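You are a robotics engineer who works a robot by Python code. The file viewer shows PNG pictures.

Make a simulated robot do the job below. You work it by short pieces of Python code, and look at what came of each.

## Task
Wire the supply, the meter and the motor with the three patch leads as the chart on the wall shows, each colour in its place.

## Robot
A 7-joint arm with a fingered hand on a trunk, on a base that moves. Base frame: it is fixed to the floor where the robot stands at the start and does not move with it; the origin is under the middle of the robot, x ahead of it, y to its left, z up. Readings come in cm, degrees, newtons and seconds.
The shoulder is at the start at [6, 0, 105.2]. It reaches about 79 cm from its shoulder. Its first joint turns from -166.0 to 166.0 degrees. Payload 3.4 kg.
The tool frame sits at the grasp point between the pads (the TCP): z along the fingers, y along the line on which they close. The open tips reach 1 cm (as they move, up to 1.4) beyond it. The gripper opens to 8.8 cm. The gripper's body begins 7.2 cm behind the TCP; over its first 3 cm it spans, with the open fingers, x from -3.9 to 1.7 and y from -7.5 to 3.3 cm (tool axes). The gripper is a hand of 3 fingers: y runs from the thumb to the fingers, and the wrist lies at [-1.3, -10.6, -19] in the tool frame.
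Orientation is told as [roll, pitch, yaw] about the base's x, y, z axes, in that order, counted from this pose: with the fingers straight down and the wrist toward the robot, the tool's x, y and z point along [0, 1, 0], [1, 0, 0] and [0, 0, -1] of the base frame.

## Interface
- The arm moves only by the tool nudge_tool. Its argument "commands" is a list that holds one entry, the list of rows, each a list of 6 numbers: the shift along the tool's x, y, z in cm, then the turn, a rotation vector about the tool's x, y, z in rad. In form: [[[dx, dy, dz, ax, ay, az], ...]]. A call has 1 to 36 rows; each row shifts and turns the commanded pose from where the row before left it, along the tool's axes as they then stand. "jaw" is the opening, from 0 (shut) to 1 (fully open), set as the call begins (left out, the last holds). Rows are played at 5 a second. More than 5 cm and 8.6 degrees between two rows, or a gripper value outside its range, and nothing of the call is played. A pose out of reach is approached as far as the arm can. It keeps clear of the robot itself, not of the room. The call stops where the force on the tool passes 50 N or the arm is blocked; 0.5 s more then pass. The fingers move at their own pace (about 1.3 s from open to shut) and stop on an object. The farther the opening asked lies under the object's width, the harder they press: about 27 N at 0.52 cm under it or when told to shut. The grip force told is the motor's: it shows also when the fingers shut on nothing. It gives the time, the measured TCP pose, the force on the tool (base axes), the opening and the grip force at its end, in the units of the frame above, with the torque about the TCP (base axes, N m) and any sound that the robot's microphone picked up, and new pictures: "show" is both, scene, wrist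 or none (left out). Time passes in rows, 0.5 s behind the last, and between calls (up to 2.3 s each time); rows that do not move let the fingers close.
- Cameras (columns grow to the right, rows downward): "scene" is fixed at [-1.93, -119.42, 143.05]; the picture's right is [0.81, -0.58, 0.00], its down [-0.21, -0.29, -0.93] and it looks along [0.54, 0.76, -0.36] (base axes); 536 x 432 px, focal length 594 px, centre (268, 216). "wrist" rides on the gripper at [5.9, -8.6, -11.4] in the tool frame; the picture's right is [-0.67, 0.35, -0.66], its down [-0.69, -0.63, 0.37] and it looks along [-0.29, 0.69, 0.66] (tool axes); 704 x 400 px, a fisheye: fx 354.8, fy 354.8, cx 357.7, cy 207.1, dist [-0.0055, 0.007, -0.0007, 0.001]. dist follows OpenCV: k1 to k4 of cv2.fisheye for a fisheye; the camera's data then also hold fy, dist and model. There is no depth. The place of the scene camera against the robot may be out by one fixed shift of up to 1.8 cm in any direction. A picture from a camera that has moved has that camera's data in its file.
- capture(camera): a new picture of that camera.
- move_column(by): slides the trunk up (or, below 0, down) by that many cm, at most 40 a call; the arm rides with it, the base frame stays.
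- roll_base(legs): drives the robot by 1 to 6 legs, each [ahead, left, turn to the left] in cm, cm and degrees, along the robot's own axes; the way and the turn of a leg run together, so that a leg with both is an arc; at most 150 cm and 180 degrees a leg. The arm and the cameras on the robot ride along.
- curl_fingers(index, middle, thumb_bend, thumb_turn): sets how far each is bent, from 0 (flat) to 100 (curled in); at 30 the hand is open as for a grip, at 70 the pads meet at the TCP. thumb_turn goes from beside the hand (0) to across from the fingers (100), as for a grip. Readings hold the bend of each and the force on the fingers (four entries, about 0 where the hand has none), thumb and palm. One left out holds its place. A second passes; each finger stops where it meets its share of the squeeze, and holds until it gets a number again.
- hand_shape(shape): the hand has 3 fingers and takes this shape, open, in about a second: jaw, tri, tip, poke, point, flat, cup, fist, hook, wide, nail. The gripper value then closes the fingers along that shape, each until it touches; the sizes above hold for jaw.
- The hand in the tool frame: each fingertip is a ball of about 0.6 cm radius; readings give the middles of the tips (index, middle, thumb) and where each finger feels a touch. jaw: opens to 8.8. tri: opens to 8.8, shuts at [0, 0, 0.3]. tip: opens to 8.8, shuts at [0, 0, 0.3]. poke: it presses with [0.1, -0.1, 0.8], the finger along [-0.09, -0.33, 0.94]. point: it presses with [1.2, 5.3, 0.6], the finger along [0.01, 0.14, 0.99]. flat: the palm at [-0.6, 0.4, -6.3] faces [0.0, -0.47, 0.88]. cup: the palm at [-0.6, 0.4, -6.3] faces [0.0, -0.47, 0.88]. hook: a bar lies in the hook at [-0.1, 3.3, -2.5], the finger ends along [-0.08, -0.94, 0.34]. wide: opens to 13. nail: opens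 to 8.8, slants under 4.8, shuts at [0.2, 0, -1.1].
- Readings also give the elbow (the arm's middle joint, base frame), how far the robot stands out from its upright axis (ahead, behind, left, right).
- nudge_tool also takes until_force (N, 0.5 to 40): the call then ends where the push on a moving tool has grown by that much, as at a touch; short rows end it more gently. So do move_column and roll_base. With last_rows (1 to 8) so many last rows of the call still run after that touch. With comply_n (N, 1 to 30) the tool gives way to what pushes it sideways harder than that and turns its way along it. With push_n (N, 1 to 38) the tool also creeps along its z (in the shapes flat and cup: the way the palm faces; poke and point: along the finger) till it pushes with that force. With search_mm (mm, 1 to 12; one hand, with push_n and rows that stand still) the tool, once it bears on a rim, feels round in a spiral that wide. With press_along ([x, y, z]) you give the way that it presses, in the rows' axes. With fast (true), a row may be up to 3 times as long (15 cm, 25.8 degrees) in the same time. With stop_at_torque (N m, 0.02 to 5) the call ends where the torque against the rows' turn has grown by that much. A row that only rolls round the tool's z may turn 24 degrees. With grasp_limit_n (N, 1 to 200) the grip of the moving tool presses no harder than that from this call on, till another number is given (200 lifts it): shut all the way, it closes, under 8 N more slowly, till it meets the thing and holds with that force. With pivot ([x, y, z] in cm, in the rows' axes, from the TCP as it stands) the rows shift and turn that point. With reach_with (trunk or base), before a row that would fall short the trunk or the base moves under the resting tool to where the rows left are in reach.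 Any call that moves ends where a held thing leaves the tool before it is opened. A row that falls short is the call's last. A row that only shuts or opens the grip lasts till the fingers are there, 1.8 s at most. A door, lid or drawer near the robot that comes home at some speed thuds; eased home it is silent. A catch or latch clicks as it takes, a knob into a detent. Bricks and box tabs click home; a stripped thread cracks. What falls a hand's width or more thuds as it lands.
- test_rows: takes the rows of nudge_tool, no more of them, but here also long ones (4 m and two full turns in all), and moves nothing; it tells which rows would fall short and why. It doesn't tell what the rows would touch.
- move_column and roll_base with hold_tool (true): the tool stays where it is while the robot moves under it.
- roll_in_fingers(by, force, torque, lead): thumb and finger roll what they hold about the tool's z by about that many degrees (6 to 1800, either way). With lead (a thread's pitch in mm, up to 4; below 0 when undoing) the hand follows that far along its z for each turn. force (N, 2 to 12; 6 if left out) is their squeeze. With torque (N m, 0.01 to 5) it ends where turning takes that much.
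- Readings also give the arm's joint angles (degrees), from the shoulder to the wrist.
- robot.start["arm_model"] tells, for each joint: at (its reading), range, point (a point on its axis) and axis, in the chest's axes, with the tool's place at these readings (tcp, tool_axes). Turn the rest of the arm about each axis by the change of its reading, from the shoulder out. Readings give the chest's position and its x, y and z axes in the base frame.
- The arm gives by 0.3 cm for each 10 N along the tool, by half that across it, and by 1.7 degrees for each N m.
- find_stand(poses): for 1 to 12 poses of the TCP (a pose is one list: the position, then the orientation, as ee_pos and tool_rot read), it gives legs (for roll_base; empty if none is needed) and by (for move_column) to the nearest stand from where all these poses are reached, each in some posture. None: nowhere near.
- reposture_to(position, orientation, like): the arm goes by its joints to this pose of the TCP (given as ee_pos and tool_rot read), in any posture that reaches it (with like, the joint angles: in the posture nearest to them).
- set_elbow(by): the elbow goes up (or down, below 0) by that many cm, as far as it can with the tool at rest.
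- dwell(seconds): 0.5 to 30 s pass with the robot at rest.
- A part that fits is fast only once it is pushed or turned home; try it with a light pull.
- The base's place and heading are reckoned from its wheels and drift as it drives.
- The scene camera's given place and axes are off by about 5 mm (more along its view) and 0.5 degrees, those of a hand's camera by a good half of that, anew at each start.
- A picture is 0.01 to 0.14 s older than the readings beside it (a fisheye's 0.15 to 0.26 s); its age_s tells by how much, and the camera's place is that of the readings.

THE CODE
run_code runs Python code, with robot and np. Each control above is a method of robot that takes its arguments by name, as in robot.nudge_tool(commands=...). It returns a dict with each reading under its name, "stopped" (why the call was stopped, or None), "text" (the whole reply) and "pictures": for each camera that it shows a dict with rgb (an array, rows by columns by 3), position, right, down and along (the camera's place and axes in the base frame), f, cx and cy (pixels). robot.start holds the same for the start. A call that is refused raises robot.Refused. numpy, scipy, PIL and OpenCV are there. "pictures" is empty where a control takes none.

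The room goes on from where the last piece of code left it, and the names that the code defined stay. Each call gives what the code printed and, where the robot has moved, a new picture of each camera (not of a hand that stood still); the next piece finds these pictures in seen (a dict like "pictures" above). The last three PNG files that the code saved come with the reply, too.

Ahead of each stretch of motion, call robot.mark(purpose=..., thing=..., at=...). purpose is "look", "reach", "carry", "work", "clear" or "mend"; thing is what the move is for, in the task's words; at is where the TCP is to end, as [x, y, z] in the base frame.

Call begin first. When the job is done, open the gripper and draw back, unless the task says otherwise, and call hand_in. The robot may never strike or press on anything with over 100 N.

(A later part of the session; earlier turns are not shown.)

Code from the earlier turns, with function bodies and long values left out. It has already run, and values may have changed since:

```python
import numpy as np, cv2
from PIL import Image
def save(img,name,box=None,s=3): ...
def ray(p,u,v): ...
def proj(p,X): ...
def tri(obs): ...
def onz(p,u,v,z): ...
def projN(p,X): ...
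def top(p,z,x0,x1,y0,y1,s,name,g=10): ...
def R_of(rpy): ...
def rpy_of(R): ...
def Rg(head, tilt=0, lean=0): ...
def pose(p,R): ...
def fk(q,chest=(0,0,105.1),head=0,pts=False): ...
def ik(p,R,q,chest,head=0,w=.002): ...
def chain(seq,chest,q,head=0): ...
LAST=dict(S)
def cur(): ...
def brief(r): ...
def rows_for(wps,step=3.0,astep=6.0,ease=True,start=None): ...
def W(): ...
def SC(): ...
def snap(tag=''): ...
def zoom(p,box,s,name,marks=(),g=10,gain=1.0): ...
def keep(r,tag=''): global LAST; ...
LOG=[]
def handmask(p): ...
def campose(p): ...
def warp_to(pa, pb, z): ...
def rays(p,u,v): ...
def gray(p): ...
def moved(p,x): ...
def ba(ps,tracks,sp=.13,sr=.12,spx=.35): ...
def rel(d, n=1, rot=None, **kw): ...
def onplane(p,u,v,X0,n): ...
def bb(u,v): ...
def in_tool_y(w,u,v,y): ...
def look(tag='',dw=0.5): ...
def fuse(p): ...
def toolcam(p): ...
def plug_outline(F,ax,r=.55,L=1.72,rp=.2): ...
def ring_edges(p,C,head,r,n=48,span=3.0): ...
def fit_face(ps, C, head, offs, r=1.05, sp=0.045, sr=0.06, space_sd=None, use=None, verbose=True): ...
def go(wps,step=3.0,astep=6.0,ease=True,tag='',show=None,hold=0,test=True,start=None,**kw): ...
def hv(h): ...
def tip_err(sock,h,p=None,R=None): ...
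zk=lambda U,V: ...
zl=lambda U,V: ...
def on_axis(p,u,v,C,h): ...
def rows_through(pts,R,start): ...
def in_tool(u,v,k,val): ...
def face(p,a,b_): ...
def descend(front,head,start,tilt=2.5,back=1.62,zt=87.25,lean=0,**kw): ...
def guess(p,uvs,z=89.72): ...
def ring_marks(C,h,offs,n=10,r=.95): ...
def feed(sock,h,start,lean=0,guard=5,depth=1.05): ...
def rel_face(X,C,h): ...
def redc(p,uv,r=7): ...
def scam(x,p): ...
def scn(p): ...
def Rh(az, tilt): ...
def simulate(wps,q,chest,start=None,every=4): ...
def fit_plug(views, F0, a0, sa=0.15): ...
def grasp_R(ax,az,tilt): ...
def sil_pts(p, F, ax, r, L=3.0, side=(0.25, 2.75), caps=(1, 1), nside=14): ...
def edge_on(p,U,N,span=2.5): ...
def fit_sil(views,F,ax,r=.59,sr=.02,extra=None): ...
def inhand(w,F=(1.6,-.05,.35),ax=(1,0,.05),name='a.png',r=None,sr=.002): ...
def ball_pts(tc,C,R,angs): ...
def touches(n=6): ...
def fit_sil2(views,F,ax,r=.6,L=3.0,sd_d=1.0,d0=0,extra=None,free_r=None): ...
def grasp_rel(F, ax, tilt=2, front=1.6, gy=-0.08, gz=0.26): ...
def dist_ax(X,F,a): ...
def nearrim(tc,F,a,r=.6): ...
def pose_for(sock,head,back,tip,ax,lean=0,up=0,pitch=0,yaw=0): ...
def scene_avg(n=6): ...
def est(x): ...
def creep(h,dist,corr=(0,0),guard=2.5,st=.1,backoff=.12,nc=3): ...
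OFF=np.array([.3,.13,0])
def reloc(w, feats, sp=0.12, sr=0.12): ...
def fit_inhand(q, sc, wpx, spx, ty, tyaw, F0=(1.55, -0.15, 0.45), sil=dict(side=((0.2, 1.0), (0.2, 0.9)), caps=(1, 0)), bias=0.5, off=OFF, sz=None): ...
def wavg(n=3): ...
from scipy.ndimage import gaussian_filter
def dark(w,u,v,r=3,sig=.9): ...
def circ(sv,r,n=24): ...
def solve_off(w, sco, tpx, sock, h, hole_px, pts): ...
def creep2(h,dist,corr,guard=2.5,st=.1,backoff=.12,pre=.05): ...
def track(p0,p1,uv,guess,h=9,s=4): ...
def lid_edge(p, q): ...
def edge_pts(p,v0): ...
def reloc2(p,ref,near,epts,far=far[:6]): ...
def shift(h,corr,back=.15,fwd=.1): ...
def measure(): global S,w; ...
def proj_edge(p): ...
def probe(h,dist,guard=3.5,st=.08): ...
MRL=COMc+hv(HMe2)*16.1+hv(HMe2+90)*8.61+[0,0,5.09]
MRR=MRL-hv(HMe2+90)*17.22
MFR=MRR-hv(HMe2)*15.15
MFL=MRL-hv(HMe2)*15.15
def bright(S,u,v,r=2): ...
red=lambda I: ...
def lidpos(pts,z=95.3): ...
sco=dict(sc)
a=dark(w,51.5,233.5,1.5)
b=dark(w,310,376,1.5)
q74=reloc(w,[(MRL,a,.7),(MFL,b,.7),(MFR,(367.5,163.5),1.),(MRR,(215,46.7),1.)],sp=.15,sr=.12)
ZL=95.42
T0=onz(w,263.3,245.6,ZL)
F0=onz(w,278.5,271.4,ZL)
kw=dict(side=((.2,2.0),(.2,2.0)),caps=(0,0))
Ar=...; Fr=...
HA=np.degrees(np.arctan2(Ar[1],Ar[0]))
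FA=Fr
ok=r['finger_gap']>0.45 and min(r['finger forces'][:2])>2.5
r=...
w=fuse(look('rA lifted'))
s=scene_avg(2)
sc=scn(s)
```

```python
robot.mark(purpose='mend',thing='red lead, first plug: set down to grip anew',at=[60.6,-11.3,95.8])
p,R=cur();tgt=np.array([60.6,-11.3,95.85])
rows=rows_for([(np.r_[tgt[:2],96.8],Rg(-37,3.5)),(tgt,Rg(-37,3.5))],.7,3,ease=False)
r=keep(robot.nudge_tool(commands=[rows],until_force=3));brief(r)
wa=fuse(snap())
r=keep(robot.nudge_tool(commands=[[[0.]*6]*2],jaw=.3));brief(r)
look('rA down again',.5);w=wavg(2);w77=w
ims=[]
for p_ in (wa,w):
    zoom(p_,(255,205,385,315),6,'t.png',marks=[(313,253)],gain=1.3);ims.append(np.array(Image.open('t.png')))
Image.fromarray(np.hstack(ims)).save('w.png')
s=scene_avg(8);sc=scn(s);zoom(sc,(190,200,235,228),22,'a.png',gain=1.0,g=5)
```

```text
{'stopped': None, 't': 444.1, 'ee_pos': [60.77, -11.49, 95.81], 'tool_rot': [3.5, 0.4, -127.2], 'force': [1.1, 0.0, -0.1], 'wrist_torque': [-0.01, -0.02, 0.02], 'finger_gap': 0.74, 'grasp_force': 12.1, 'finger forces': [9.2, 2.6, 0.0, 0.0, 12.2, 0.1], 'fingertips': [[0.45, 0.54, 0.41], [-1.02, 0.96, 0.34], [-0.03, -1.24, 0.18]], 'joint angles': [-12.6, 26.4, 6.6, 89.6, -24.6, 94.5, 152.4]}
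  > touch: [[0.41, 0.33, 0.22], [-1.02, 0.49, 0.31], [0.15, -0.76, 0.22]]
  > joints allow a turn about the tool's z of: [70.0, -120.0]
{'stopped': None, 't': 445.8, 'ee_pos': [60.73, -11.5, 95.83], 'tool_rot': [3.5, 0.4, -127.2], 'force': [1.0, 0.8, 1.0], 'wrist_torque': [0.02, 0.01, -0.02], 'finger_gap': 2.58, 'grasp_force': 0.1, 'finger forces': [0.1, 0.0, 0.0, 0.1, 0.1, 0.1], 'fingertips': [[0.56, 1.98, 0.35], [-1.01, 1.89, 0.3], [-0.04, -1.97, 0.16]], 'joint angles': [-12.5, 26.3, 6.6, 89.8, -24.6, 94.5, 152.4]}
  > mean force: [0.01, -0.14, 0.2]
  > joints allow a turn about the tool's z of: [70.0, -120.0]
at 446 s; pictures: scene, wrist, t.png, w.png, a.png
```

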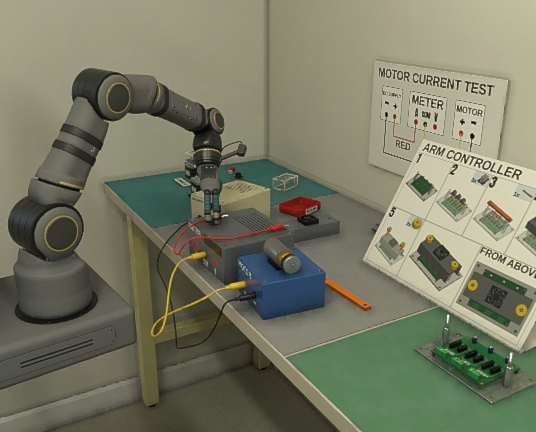

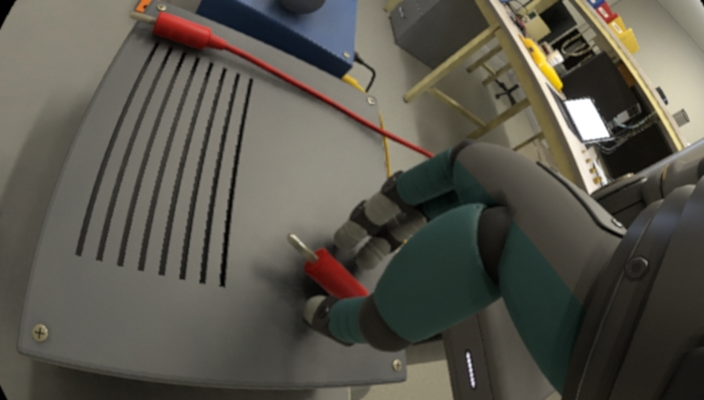

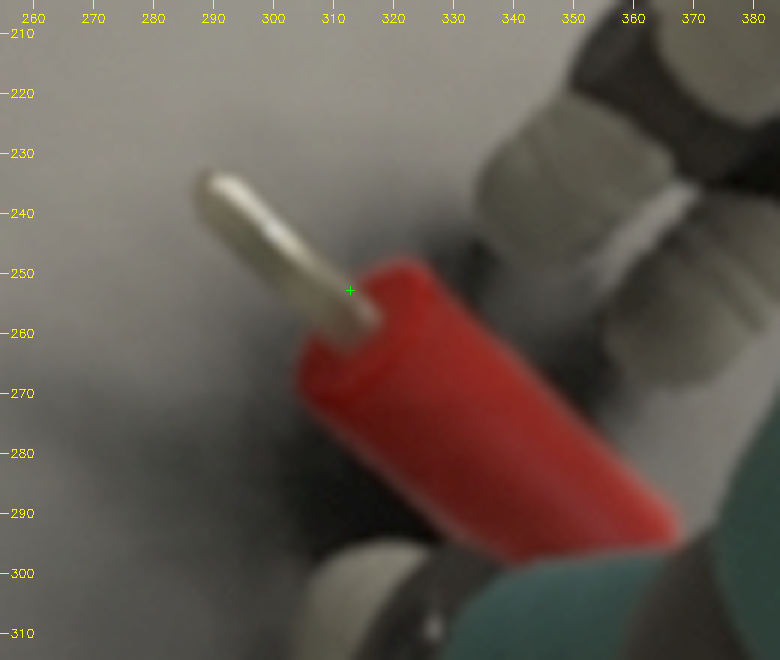

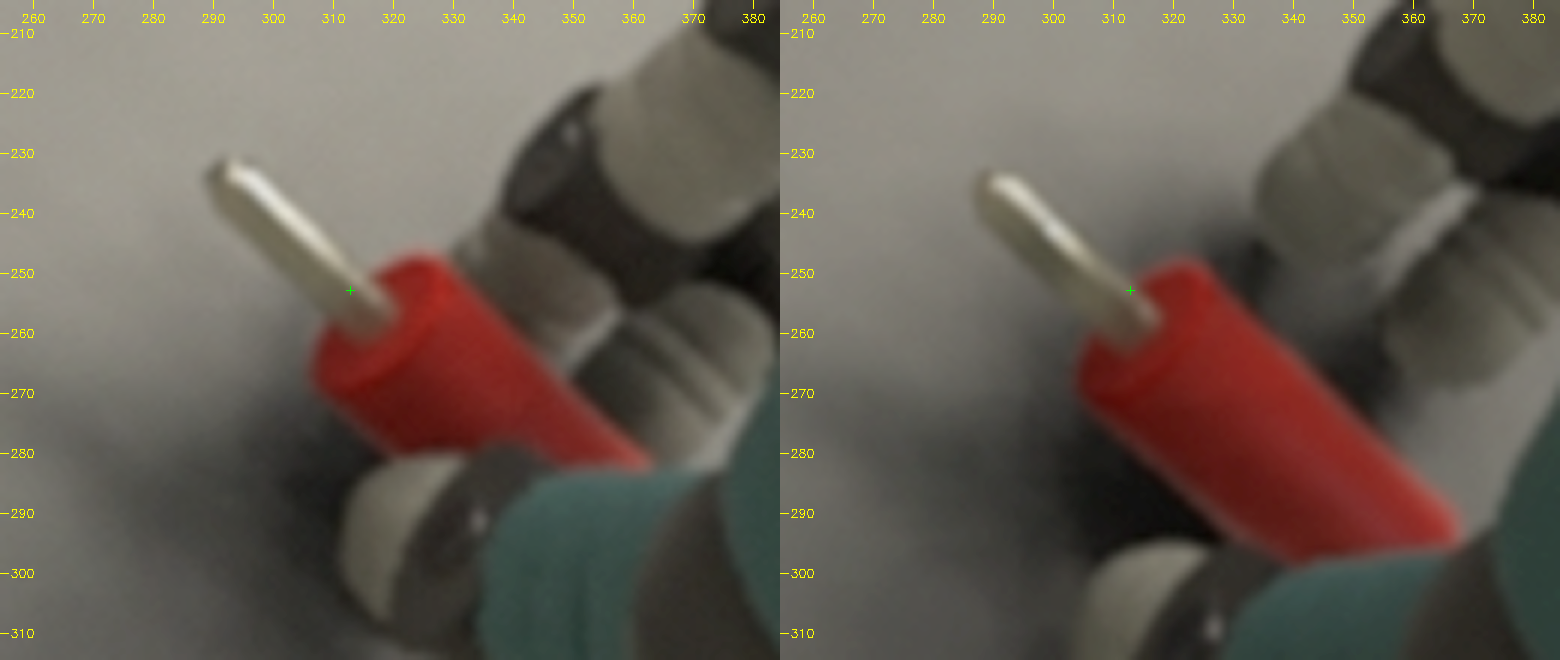

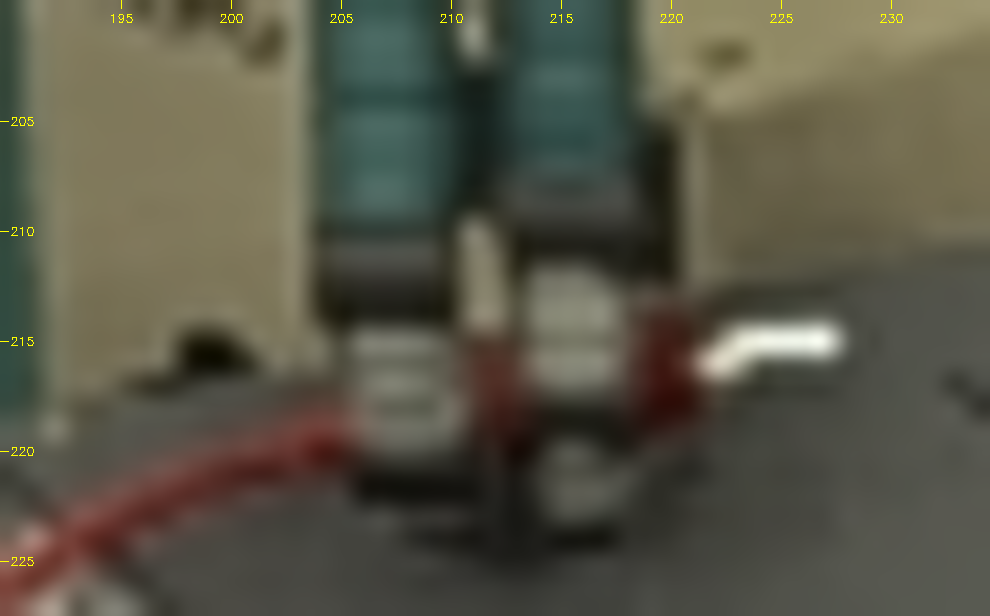

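```python
w=wavg(3);w77=w
S=np.mean([robot.capture(camera='scene')['pictures']['scene']['rgb'].astype(float) for i in range(10)],0)
def screws(w):
    out=[]
    for X,r_,s_ in ((MRL,4,.7),(MFL,3,.7),(MFR,2,1.),(MRR,2,1.)):
        g=proj(w,X)
        if not(3<g[0]<700 and 3<g[1]<396): continue
        I=w['rgb'].astype(float);u0,v0=int(round(g[0])),int(round(g[1]));h=11
        P=I[max(v0-h,0):v0+h+1,max(u0-h,0):u0+h+1];Y=P[...,0]-P[...,2]-.8*np.abs(P[...,0]-P[...,1]);Y=gaussian_filter(Y,1.2);m=Y>(Y.max()+np.median(Y))/2
        vv,uu=np.nonzero(m);out.append((X,np.array([uu.mean()+max(u0-h,0),vv.mean()+max(v0-h,0)]),s_))
    return out
fs=screws(w);print([f[1].round(1) for f in fs])
q77=reloc(w,fs[:3],sp=.15,sr=.12)
zoom(w,(0,0,440,400),2.4,'b.png',marks=[tuple(f[1]) for f in fs],g=50)
G=S.mean(2);print(np.arange(220,231));print(G[211:220,220:231].round().astype(int))
Rr=np.clip(S[212:226,196:223,0]-S[212:226,196:223,1]-8,0,None);print([(u,round(float(212+Rr[:,i]@np.arange(14)/max(Rr[:,i].sum(),1e-6)),2),int(Rr[:,i].sum())) for i,u in enumerate(range(196,223))])
print(bright(S,289,232)-proj(sco,MRR),bright(S,225,246)-proj(sco,MFR),proj(sco,MFL),proj(sco,MRL))
print(S[216:222,189:196].mean(2).round());print(S[206:212,247:254].mean(2).round())
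```

```text
[array([ 39.7, 334.4]), array([400.8, 367.6]), array([374.1, 105. ]), array([149.4,   0.8])]
shift [ 0.041  0.124 -0.161] turn [-0.098  0.047  0.28 ] res [ 0.844  1.124 -0.898 -0.052 -0.655 -3.462]
[220 221 222 223 224 225 226 227 228 229 230]
[[ 33  95  94  81  78  82  82  82  85  83  87]
 [ 36  93  94  82  79  78  75  72  70  73  77]
 [ 65  74  60  51  54  58  61  63  71  76  77]
 [ 47  51  54  82  95  97 107 112  75  75  78]
 [ 38  51 111 203 234 237 238 231 105  72  80]
 [ 42  94 195 177 105  94  97 101  70  73  78]
 [ 29  46  87  76  53  60  60  62  69  75  77]
 [ 22  32  58  55  61  64  67  68  71  76  78]
 [ 39  47  56  58  64  66  71  72  73  76  79]]
[(196, 222.52, 100), (197, 222.04, 100), (198, 221.62, 96), (199, 221.29, 89), (200, 220.83, 87), (201, 220.46, 88), (202, 220.15, 97), (203, 219.78, 112), (204, 219.47, 117), (205, 219.38, 83), (206, 219.27, 21), (207, 212.0, 0), (208, 212.0, 0), (209, 212.0, 0), (210, 212.0, 0), (211, 216.98, 49), (212, 217.28, 99), (213, 217.49, 66), (214, 217.88, 4), (215, 212.0, 0), (216, 212.0, 0), (217, 212.0, 0), (218, 216.52, 20), (219, 216.38, 103), (220, 216.32, 132), (221, 216.4, 74), (222, 216.6, 5)]
[0.739 0.284] [0.874 0.78 ] [191.465 217.852] [250.695 207.404]
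[[ 66.  64.  72. 107. 105. 103. 106.]
 [ 66.  63.  66. 103. 104. 104.  82.]
 [ 67.  67.  74.  97.  82.  77.  85.]
 [ 86.  87.  91. 121.  86.  80.  82.]
 [ 69.  83.  85.  89.  80.  78.  82.]
 [ 75.  62.  83.  84.  80.  79.  84.]]
[[118. 119. 121. 121. 122. 121. 122.]
 [120. 122. 124. 120. 111. 105. 117.]
 [100.  92.  84.  80.  68.  83.  83.]
 [ 85.  84.  84.  85.  85.  85.  84.]
 [ 86.  85.  86.  88.  89.  87.  87.]
 [ 87.  86.  85.  86.  86.  86.  85.]]
at 446 s; pictures: b.png
```

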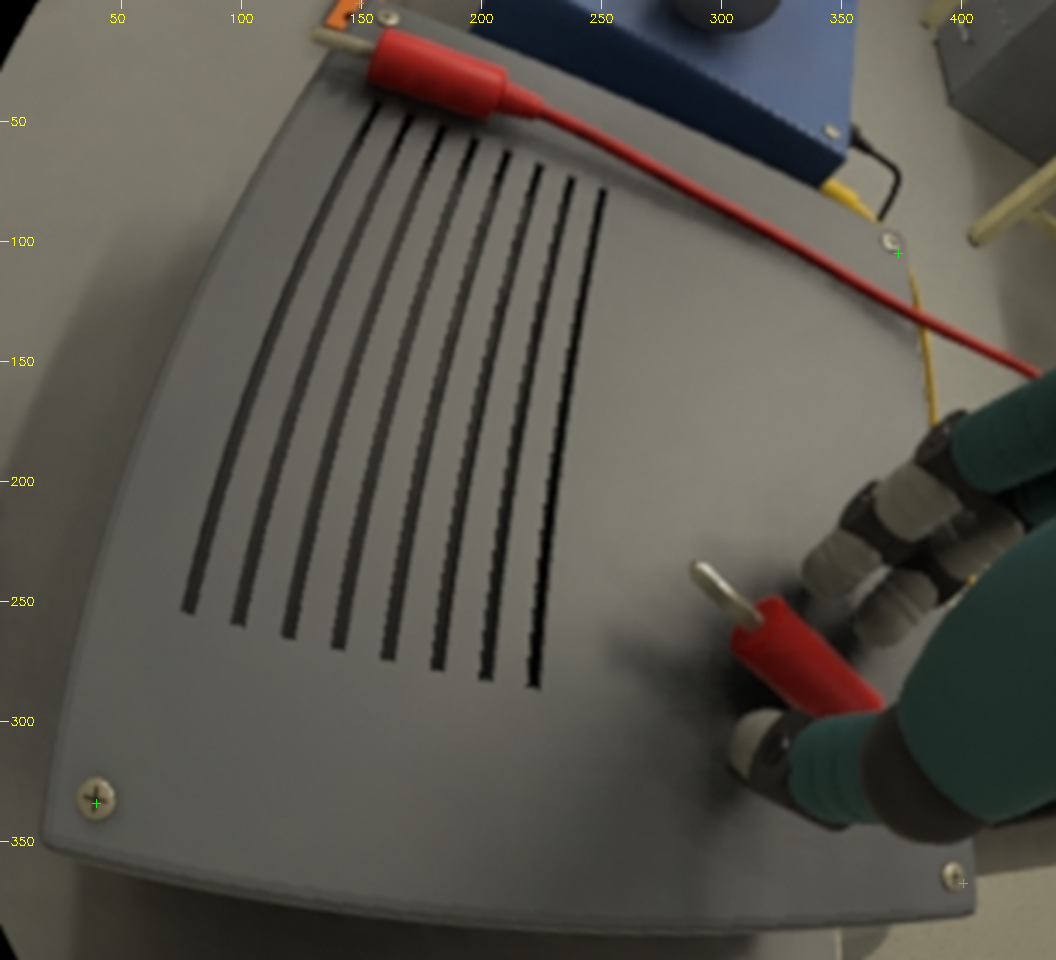

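```python
fs=[(MRL,dark(w,39.3,332.3,2),.7),(MFL,dark(w,397.5,364.7,1.2,.7),.8),(MFR,(371.2,100),.8),(MRR,(162,6.8),1.)];print([f[1] for f in fs])
q77=reloc(w,fs,sp=.15,sr=.12);print(q77['tp'],cur()[0])
lo=np.array([.7,.75]);sc=scn(s)
F,A=fit_inhand(q77,sc,{1.7:(287.8,234.3)},{1.65:np.array([227.6,214.9])-lo,.3:np.array([222,216.0])-lo,-1.75:np.array([212,217.3])-lo,-3.6:np.array([204,219.3])-lo},-.2,-.1,F0=(1.45,-.3,.1),sil=dict(side=((.2,2.7),(.2,1.7)),caps=(1,0)),bias=.4)
Fw=q77['tp']+q77['tR']@F;Aw=q77['tR']@A;print(Fw,Fw-3*Aw,'head',np.degrees(np.arctan2(Aw[1],Aw[0])),'pitch',np.degrees(np.arcsin(Aw[2])))
print('axis z in tool at index, middle',[(F+A*(x_-F[0])/A[0]).round(2) for x_ in (.55,0,-.95)])
tc=toolcam(w);U,N=sil_pts(tc,F,A,.6,side=((.2,2.7),(.2,1.7)),caps=(1,0))
zoom(tc,(265,215,385,305),9,'a.png',marks=[tuple(u) for u in U]+[F+A*d for d in (0,.5,1,1.7)],gain=1.2)
```

```text
[array([ 39. , 332.5]), array([397.8, 365. ]), (371.2, 100), (162, 6.8)]
shift [-0.028  0.25  -0.076] turn [-0.015  0.006  0.068] res [ 0.389  0.19  -0.134  0.226  0.058 -0.074 -0.653 -0.386]
[ 60.679 -11.23   95.72 ] [ 60.73 -11.5   95.83]
front [ 1.369 -0.509 -0.029] axis [ 0.987 -0.097 -0.125] tip [ 3.047 -0.673 -0.241] bias [ 0.702 -0.317 -0.524] 
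sd [0.056 0.096 0.135 0.012 0.013 0.202 0.352 0.715] 
res [ 0.8 -2.   1.1  0.2 -0.1 -0.3  0.1  1.3  1.8  1.1  0.1 -4.4  0.1 -1.1 -2.1]
[ 62.074 -11.647  95.837] [ 59.561 -10.106  95.281] head -31.514033903582614 pitch 10.675607652228658
axis z in tool at index, middle [array([ 0.55, -0.43,  0.07]), array([ 0.  , -0.38,  0.14]), array([-0.95, -0.28,  0.26])]
at 446 s; pictures: a.png
```

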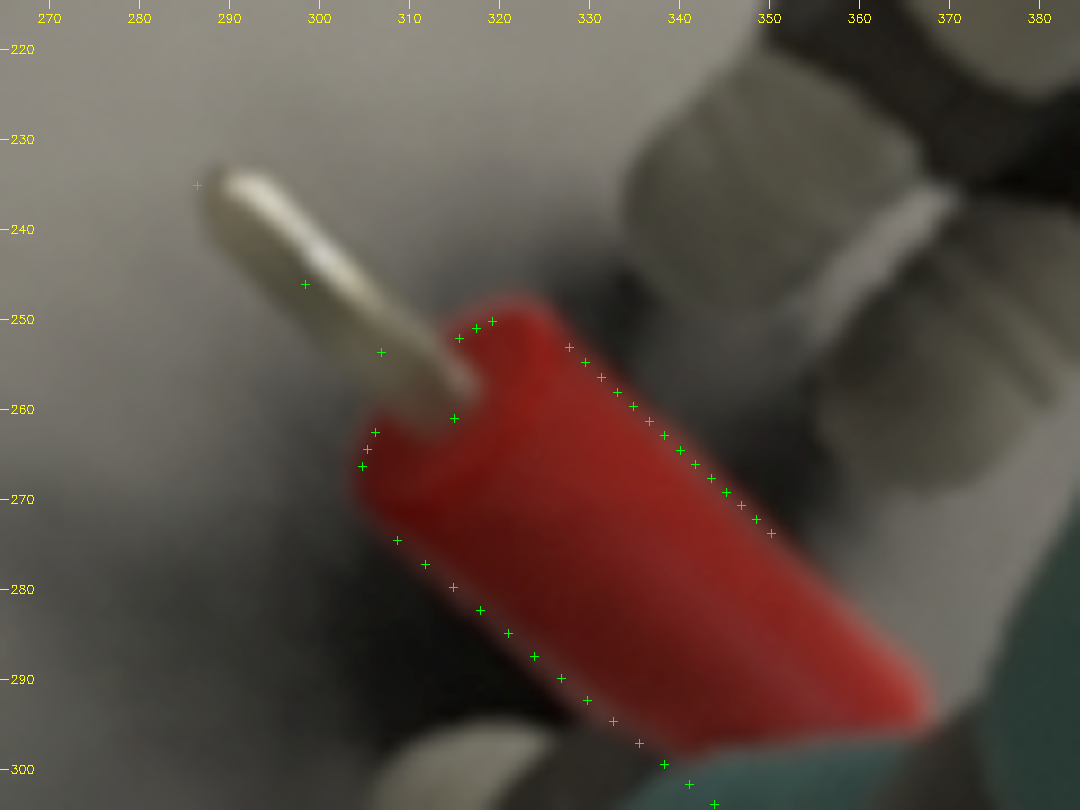

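```python
Hh=np.degrees(np.arctan2(Aw[1],Aw[0]));Pp=np.degrees(np.arcsin(Aw[2]))
Rt=Rg(Hh,Pp+2.6);pt=Fw+[0,0,.03]-Rt@np.array([1.5,-.15,.49]);print(pt,pt-q77['tp'])
robot.mark(purpose='mend',thing='red lead, first plug: grip anew',at=[float(v) for v in pt+cur()[0]-q77['tp']])
r=go([(pt,Rt)],step=.3,astep=3,ease=False,start=(q77['tp'],q77['tR']),hold=1)
look('rA aligned',.5);w=wavg(3);w78=w;print(LAST.get('touch'),LAST['fingertips'])
zoom(w,(265,215,385,305),8,'w.png',marks=[tuple(proj(toolcam(w),np.array([1.5,-.15,.49])+np.array([1,0,.045])*d)) for d in (-3,0,1.7)],gain=1.3)
zoom(w,(0,0,440,400),2.4,'b.png',marks=[MRL,MFL,MFR,MRR],g=50)
print([proj(w,X-(q77['tp']-w77['tp'])).round(1) for X in (MRL,MFL,MFR,MRR)])
s=scene_avg(8);sc=scn(s);zoom(sc,(190,200,235,228),22,'a.png',gain=1.0,g=5)
```

```text
[ 60.655 -10.953  95.999] [-0.024  0.277  0.279]
{'stopped': None, 't': 447.5, 'ee_pos': [60.72, -11.1, 96.06], 'tool_rot': [13.3, 0.1, -121.4], 'force': [0.4, 0.0, -0.6], 'wrist_torque': [0.0, -0.02, 0.01], 'finger_gap': 2.58, 'grasp_force': 0.2, 'finger forces': [0.0, 0.0, 0.0, 0.1, 0.1, 0.0], 'fingertips': [[0.56, 1.98, 0.35], [-1.01, 1.89, 0.3], [-0.04, -1.97, 0.16]], 'joint angles': [-16.8, 21.4, 6.9, 97.9, -32.0, 88.1, 158.8]}
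  > joints allow a turn about the tool's z of: [80.0, -120.0]
None [[0.56, 1.98, 0.35], [-1.01, 1.89, 0.3], [-0.04, -1.97, 0.16]]
[array([ 52.7, 302.5]), array([403.3, 365.8]), array([381.6, 116.2]), array([179. ,  42.4])]
at 448 s; pictures: scene, wrist, w.png, b.png, a.png
```

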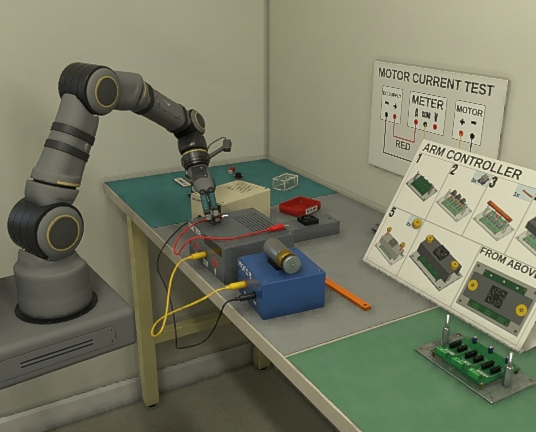

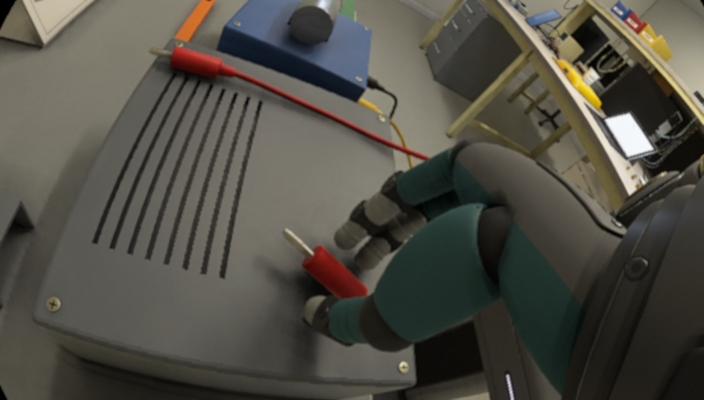

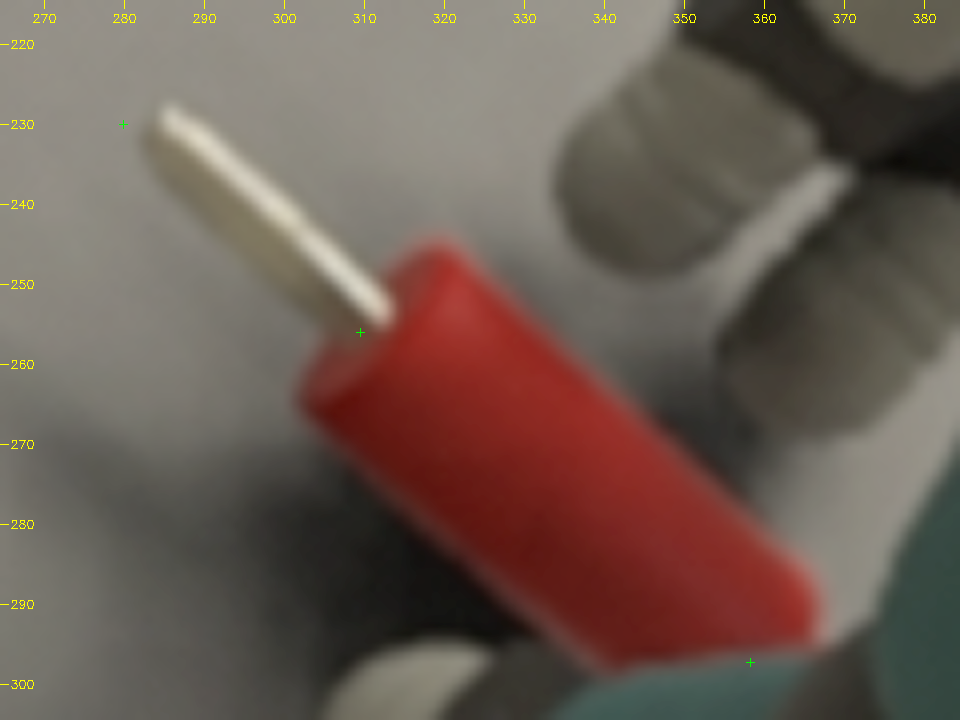

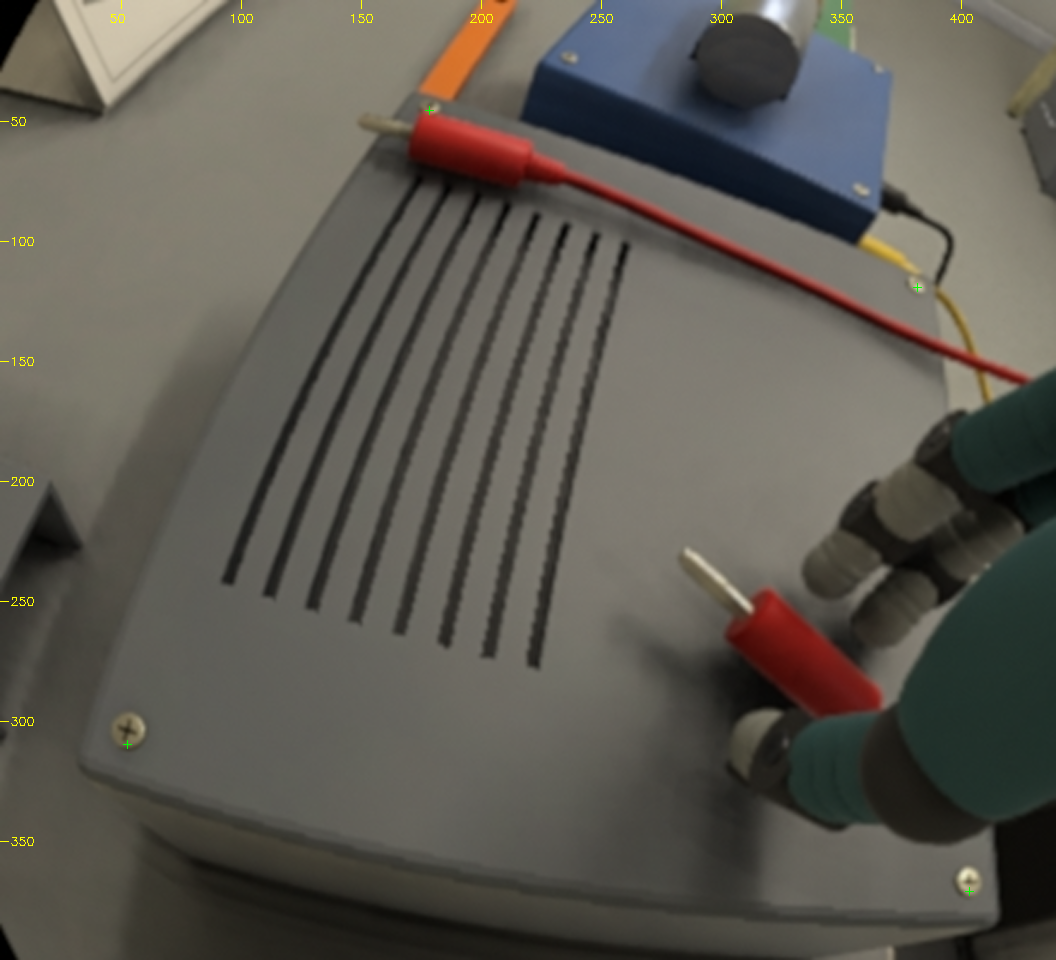

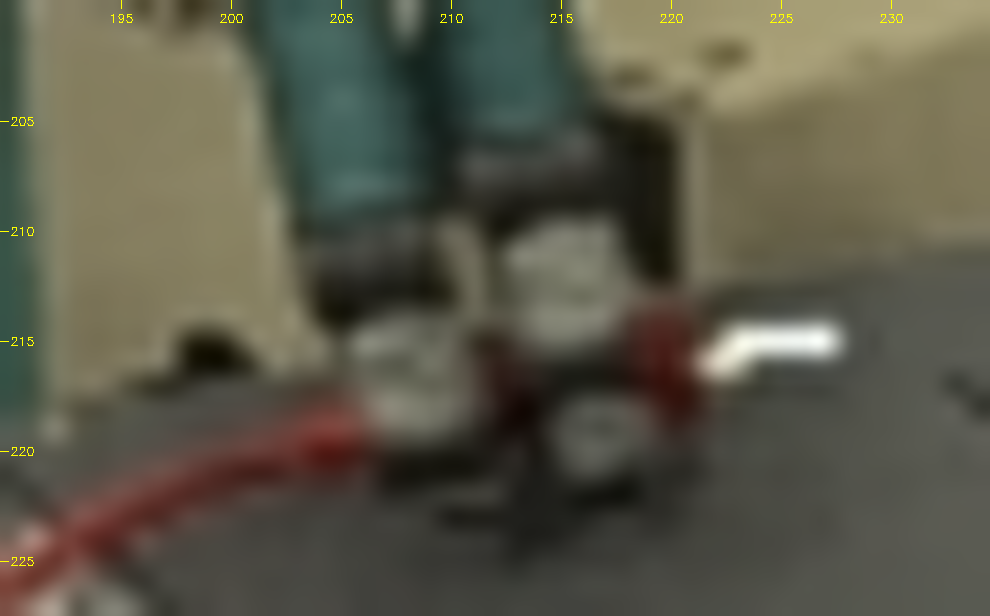

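```python
r=keep(robot.nudge_tool(commands=[[[0.]*6]*2],jaw=0,grasp_limit_n=12));brief(r)
w0=fuse(snap())
ok=r['finger_gap']>0.45 and min(r['finger forces'][:2])>2.5
if ok:
    robot.mark(purpose='carry',thing='red lead, first plug to supply +',at=[62.5,-1.1,90.2])
    r=rel([0,0,2.6],5)
w=fuse(look('rA lifted',.8));w79=w;print(LAST['t'],LAST.get('touch'),LAST['finger forces'],LAST['finger_gap'],LAST['fingertips'])
ims=[]
for p_ in (w0,w):
    zoom(p_,(265,215,385,305),6,'t.png',marks=[(311,254.7),(283.3,229.5)],gain=1.3);ims.append(np.array(Image.open('t.png')))
Image.fromarray(np.hstack(ims)).save('w.png')
s=scene_avg(2);sc=scn(s);s79=sc
zoom(sc,(190,190,235,218),22,'a.png',gain=1.0,g=5)
```

```text
{'stopped': None, 't': 449.6, 'ee_pos': [60.73, -11.11, 96.07], 'tool_rot': [13.3, 0.1, -121.4], 'force': [-0.9, 0.1, 0.1], 'wrist_torque': [0.02, 0.0, -0.03], 'finger_gap': 0.75, 'grasp_force': 11.7, 'finger forces': [6.4, 3.5, 0.0, 0.0, 8.9, 0.1], 'fingertips': [[0.48, 0.79, 0.33], [-0.9, 0.9, 0.39], [0.01, -0.99, 0.19]], 'joint angles': [-16.8, 21.4, 6.8, 97.9, -32.1, 88.1, 158.8]}
  > mean force: [-0.22, -0.12, 0.18]
  > touch: [[0.56, 0.46, 0.32], [-0.91, 0.52, 0.39], [0.02, -0.74, 0.31]]
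  > joints allow a turn about the tool's z of: [80.0, -120.0]
{'stopped': None, 't': 451.1, 'ee_pos': [60.76, -11.01, 98.77], 'tool_rot': [13.3, -0.3, -121.3], 'force': [-0.4, 0.5, 0.4], 'wrist_torque': [0.02, 0.01, -0.02], 'finger_gap': 0.78, 'grasp_force': 5.3, 'finger forces': [3.0, 1.5, 0.0, 0.1, 4.1, 0.0], 'fingertips': [[0.36, 0.99, 0.27], [-0.9, 0.9, 0.39], [0.01, -1.07, 0.23]], 'joint angles': [-17.0, 19.4, 6.8, 95.6, -31.9, 92.0, 156.6]}
  > touch: [[0.41, 0.46, 0.48], [-0.85, 0.55, 0.39], [0.01, -0.64, 0.35]]
  > joints allow a turn about the tool's z of: [30.0, -120.0]
451.9 [[0.46, 0.48, 0.52], [-0.85, 0.47, 0.35], [-0.06, -0.69, 0.37]] [3.0, 1.5, 0.0, 0.1, 4.1, 0.0] 0.78 [[0.36, 0.99, 0.27], [-0.9, 0.9, 0.39], [0.01, -1.07, 0.23]]
at 452 s; pictures: scene, wrist, t.png, w.png, a.png
```

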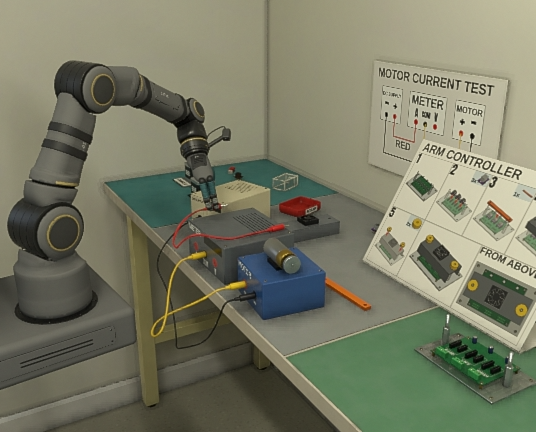

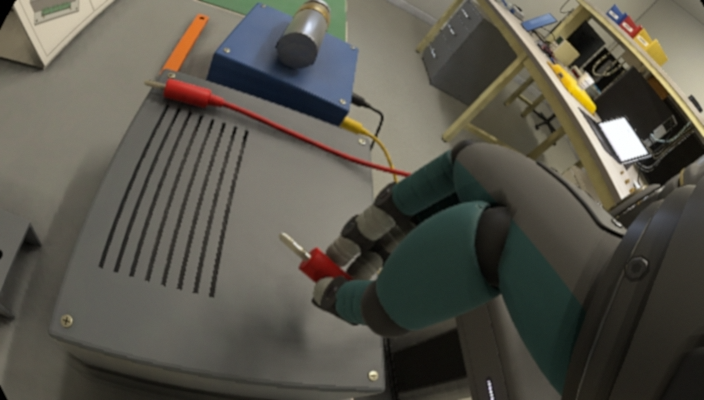

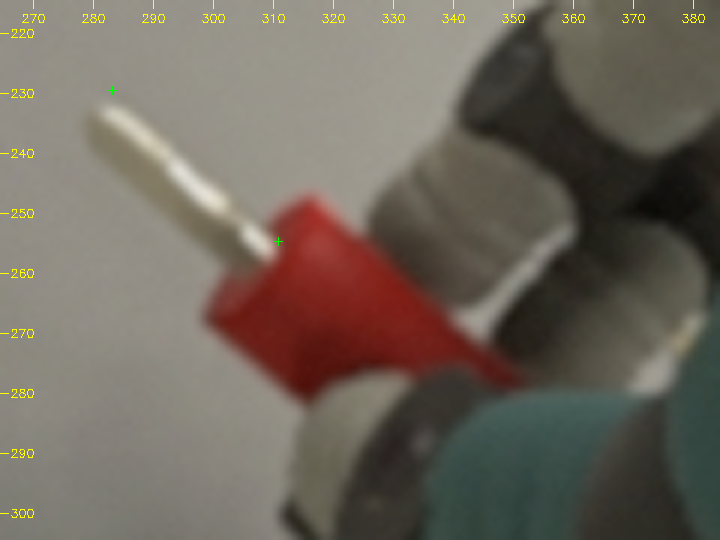

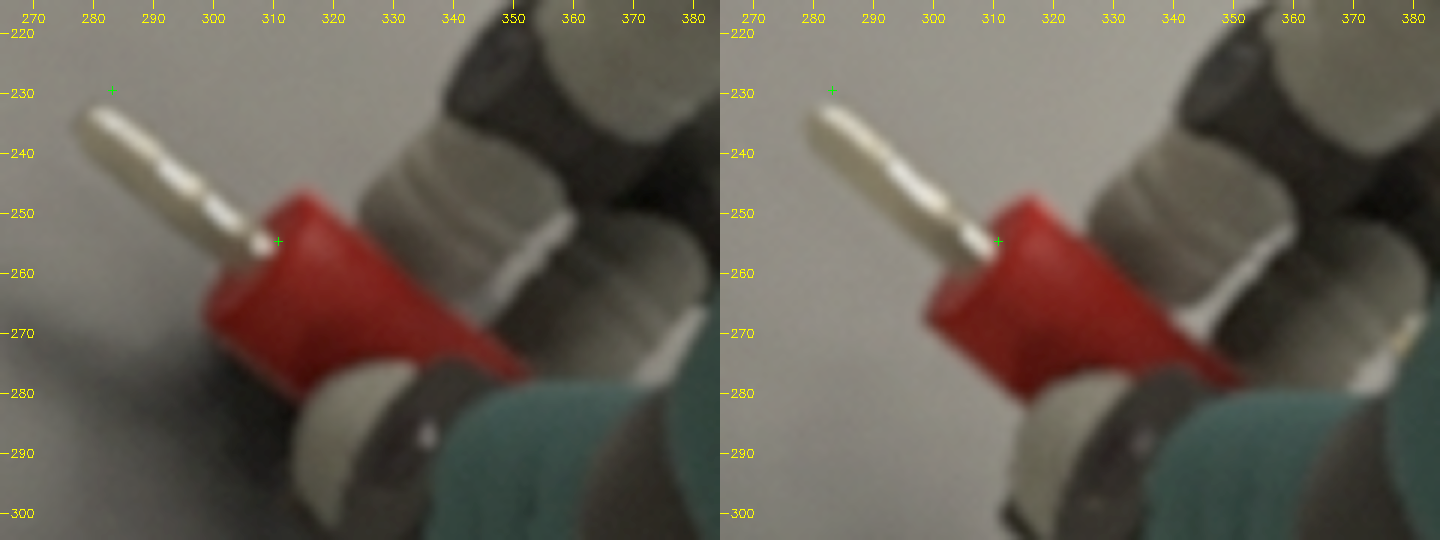

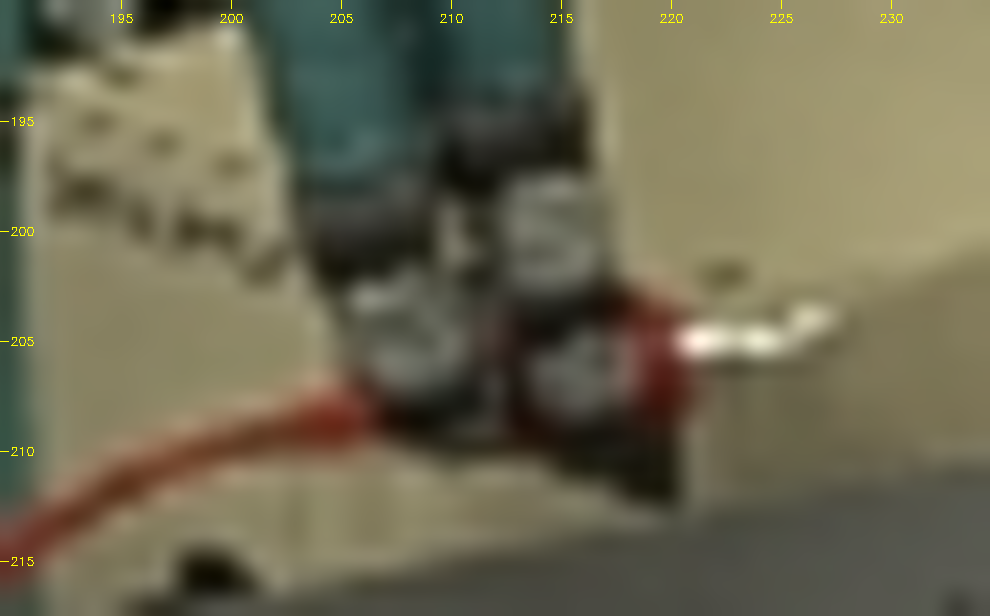

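```python
import inspect
zoom(w79,(230,170,400,330),6,'a.png',gain=1.3)
Image.fromarray(w79['rgb']).resize((1408,800),Image.BICUBIC).save('b.png')
zoom(s79,(160,150,320,300),6,'c.png',gain=1.2)
for l in LOG[-8:]: print(l['t'],l['ee_pos'],l['finger_gap'],l['grasp_force'],l['finger forces'],l.get('touch'))
```

```text
444.1 [60.77, -11.49, 95.81] 0.74 12.1 [9.2, 2.6, 0.0, 0.0, 12.2, 0.1] [[0.41, 0.33, 0.22], [-1.02, 0.49, 0.31], [0.15, -0.76, 0.22]]
445.8 [60.73, -11.5, 95.83] 2.58 0.1 [0.1, 0.0, 0.0, 0.1, 0.1, 0.1] None
446.3 [60.73, -11.5, 95.83] 2.58 0.1 [0.0, 0.1, 0.1, 0.0, 0.0, 0.1] None
447.5 [60.72, -11.1, 96.06] 2.58 0.2 [0.0, 0.0, 0.0, 0.1, 0.1, 0.0] None
448.0 [60.72, -11.1, 96.07] 2.58 0.0 [0.1, 0.0, 0.0, 0.0, 0.1, 0.0] None
449.6 [60.73, -11.11, 96.07] 0.75 11.7 [6.4, 3.5, 0.0, 0.0, 8.9, 0.1] [[0.56, 0.46, 0.32], [-0.91, 0.52, 0.39], [0.02, -0.74, 0.31]]
451.1 [60.76, -11.01, 98.77] 0.78 5.3 [3.0, 1.5, 0.0, 0.1, 4.1, 0.0] [[0.41, 0.46, 0.48], [-0.85, 0.55, 0.39], [0.01, -0.64, 0.35]]
451.9 [60.76, -11.01, 98.76] 0.78 4.7 [3.0, 1.5, 0.0, 0.1, 4.1, 0.0] [[0.46, 0.48, 0.52], [-0.85, 0.47, 0.35], [-0.06, -0.69, 0.37]]
at 452 s; pictures: a.png, b.png, c.png
```

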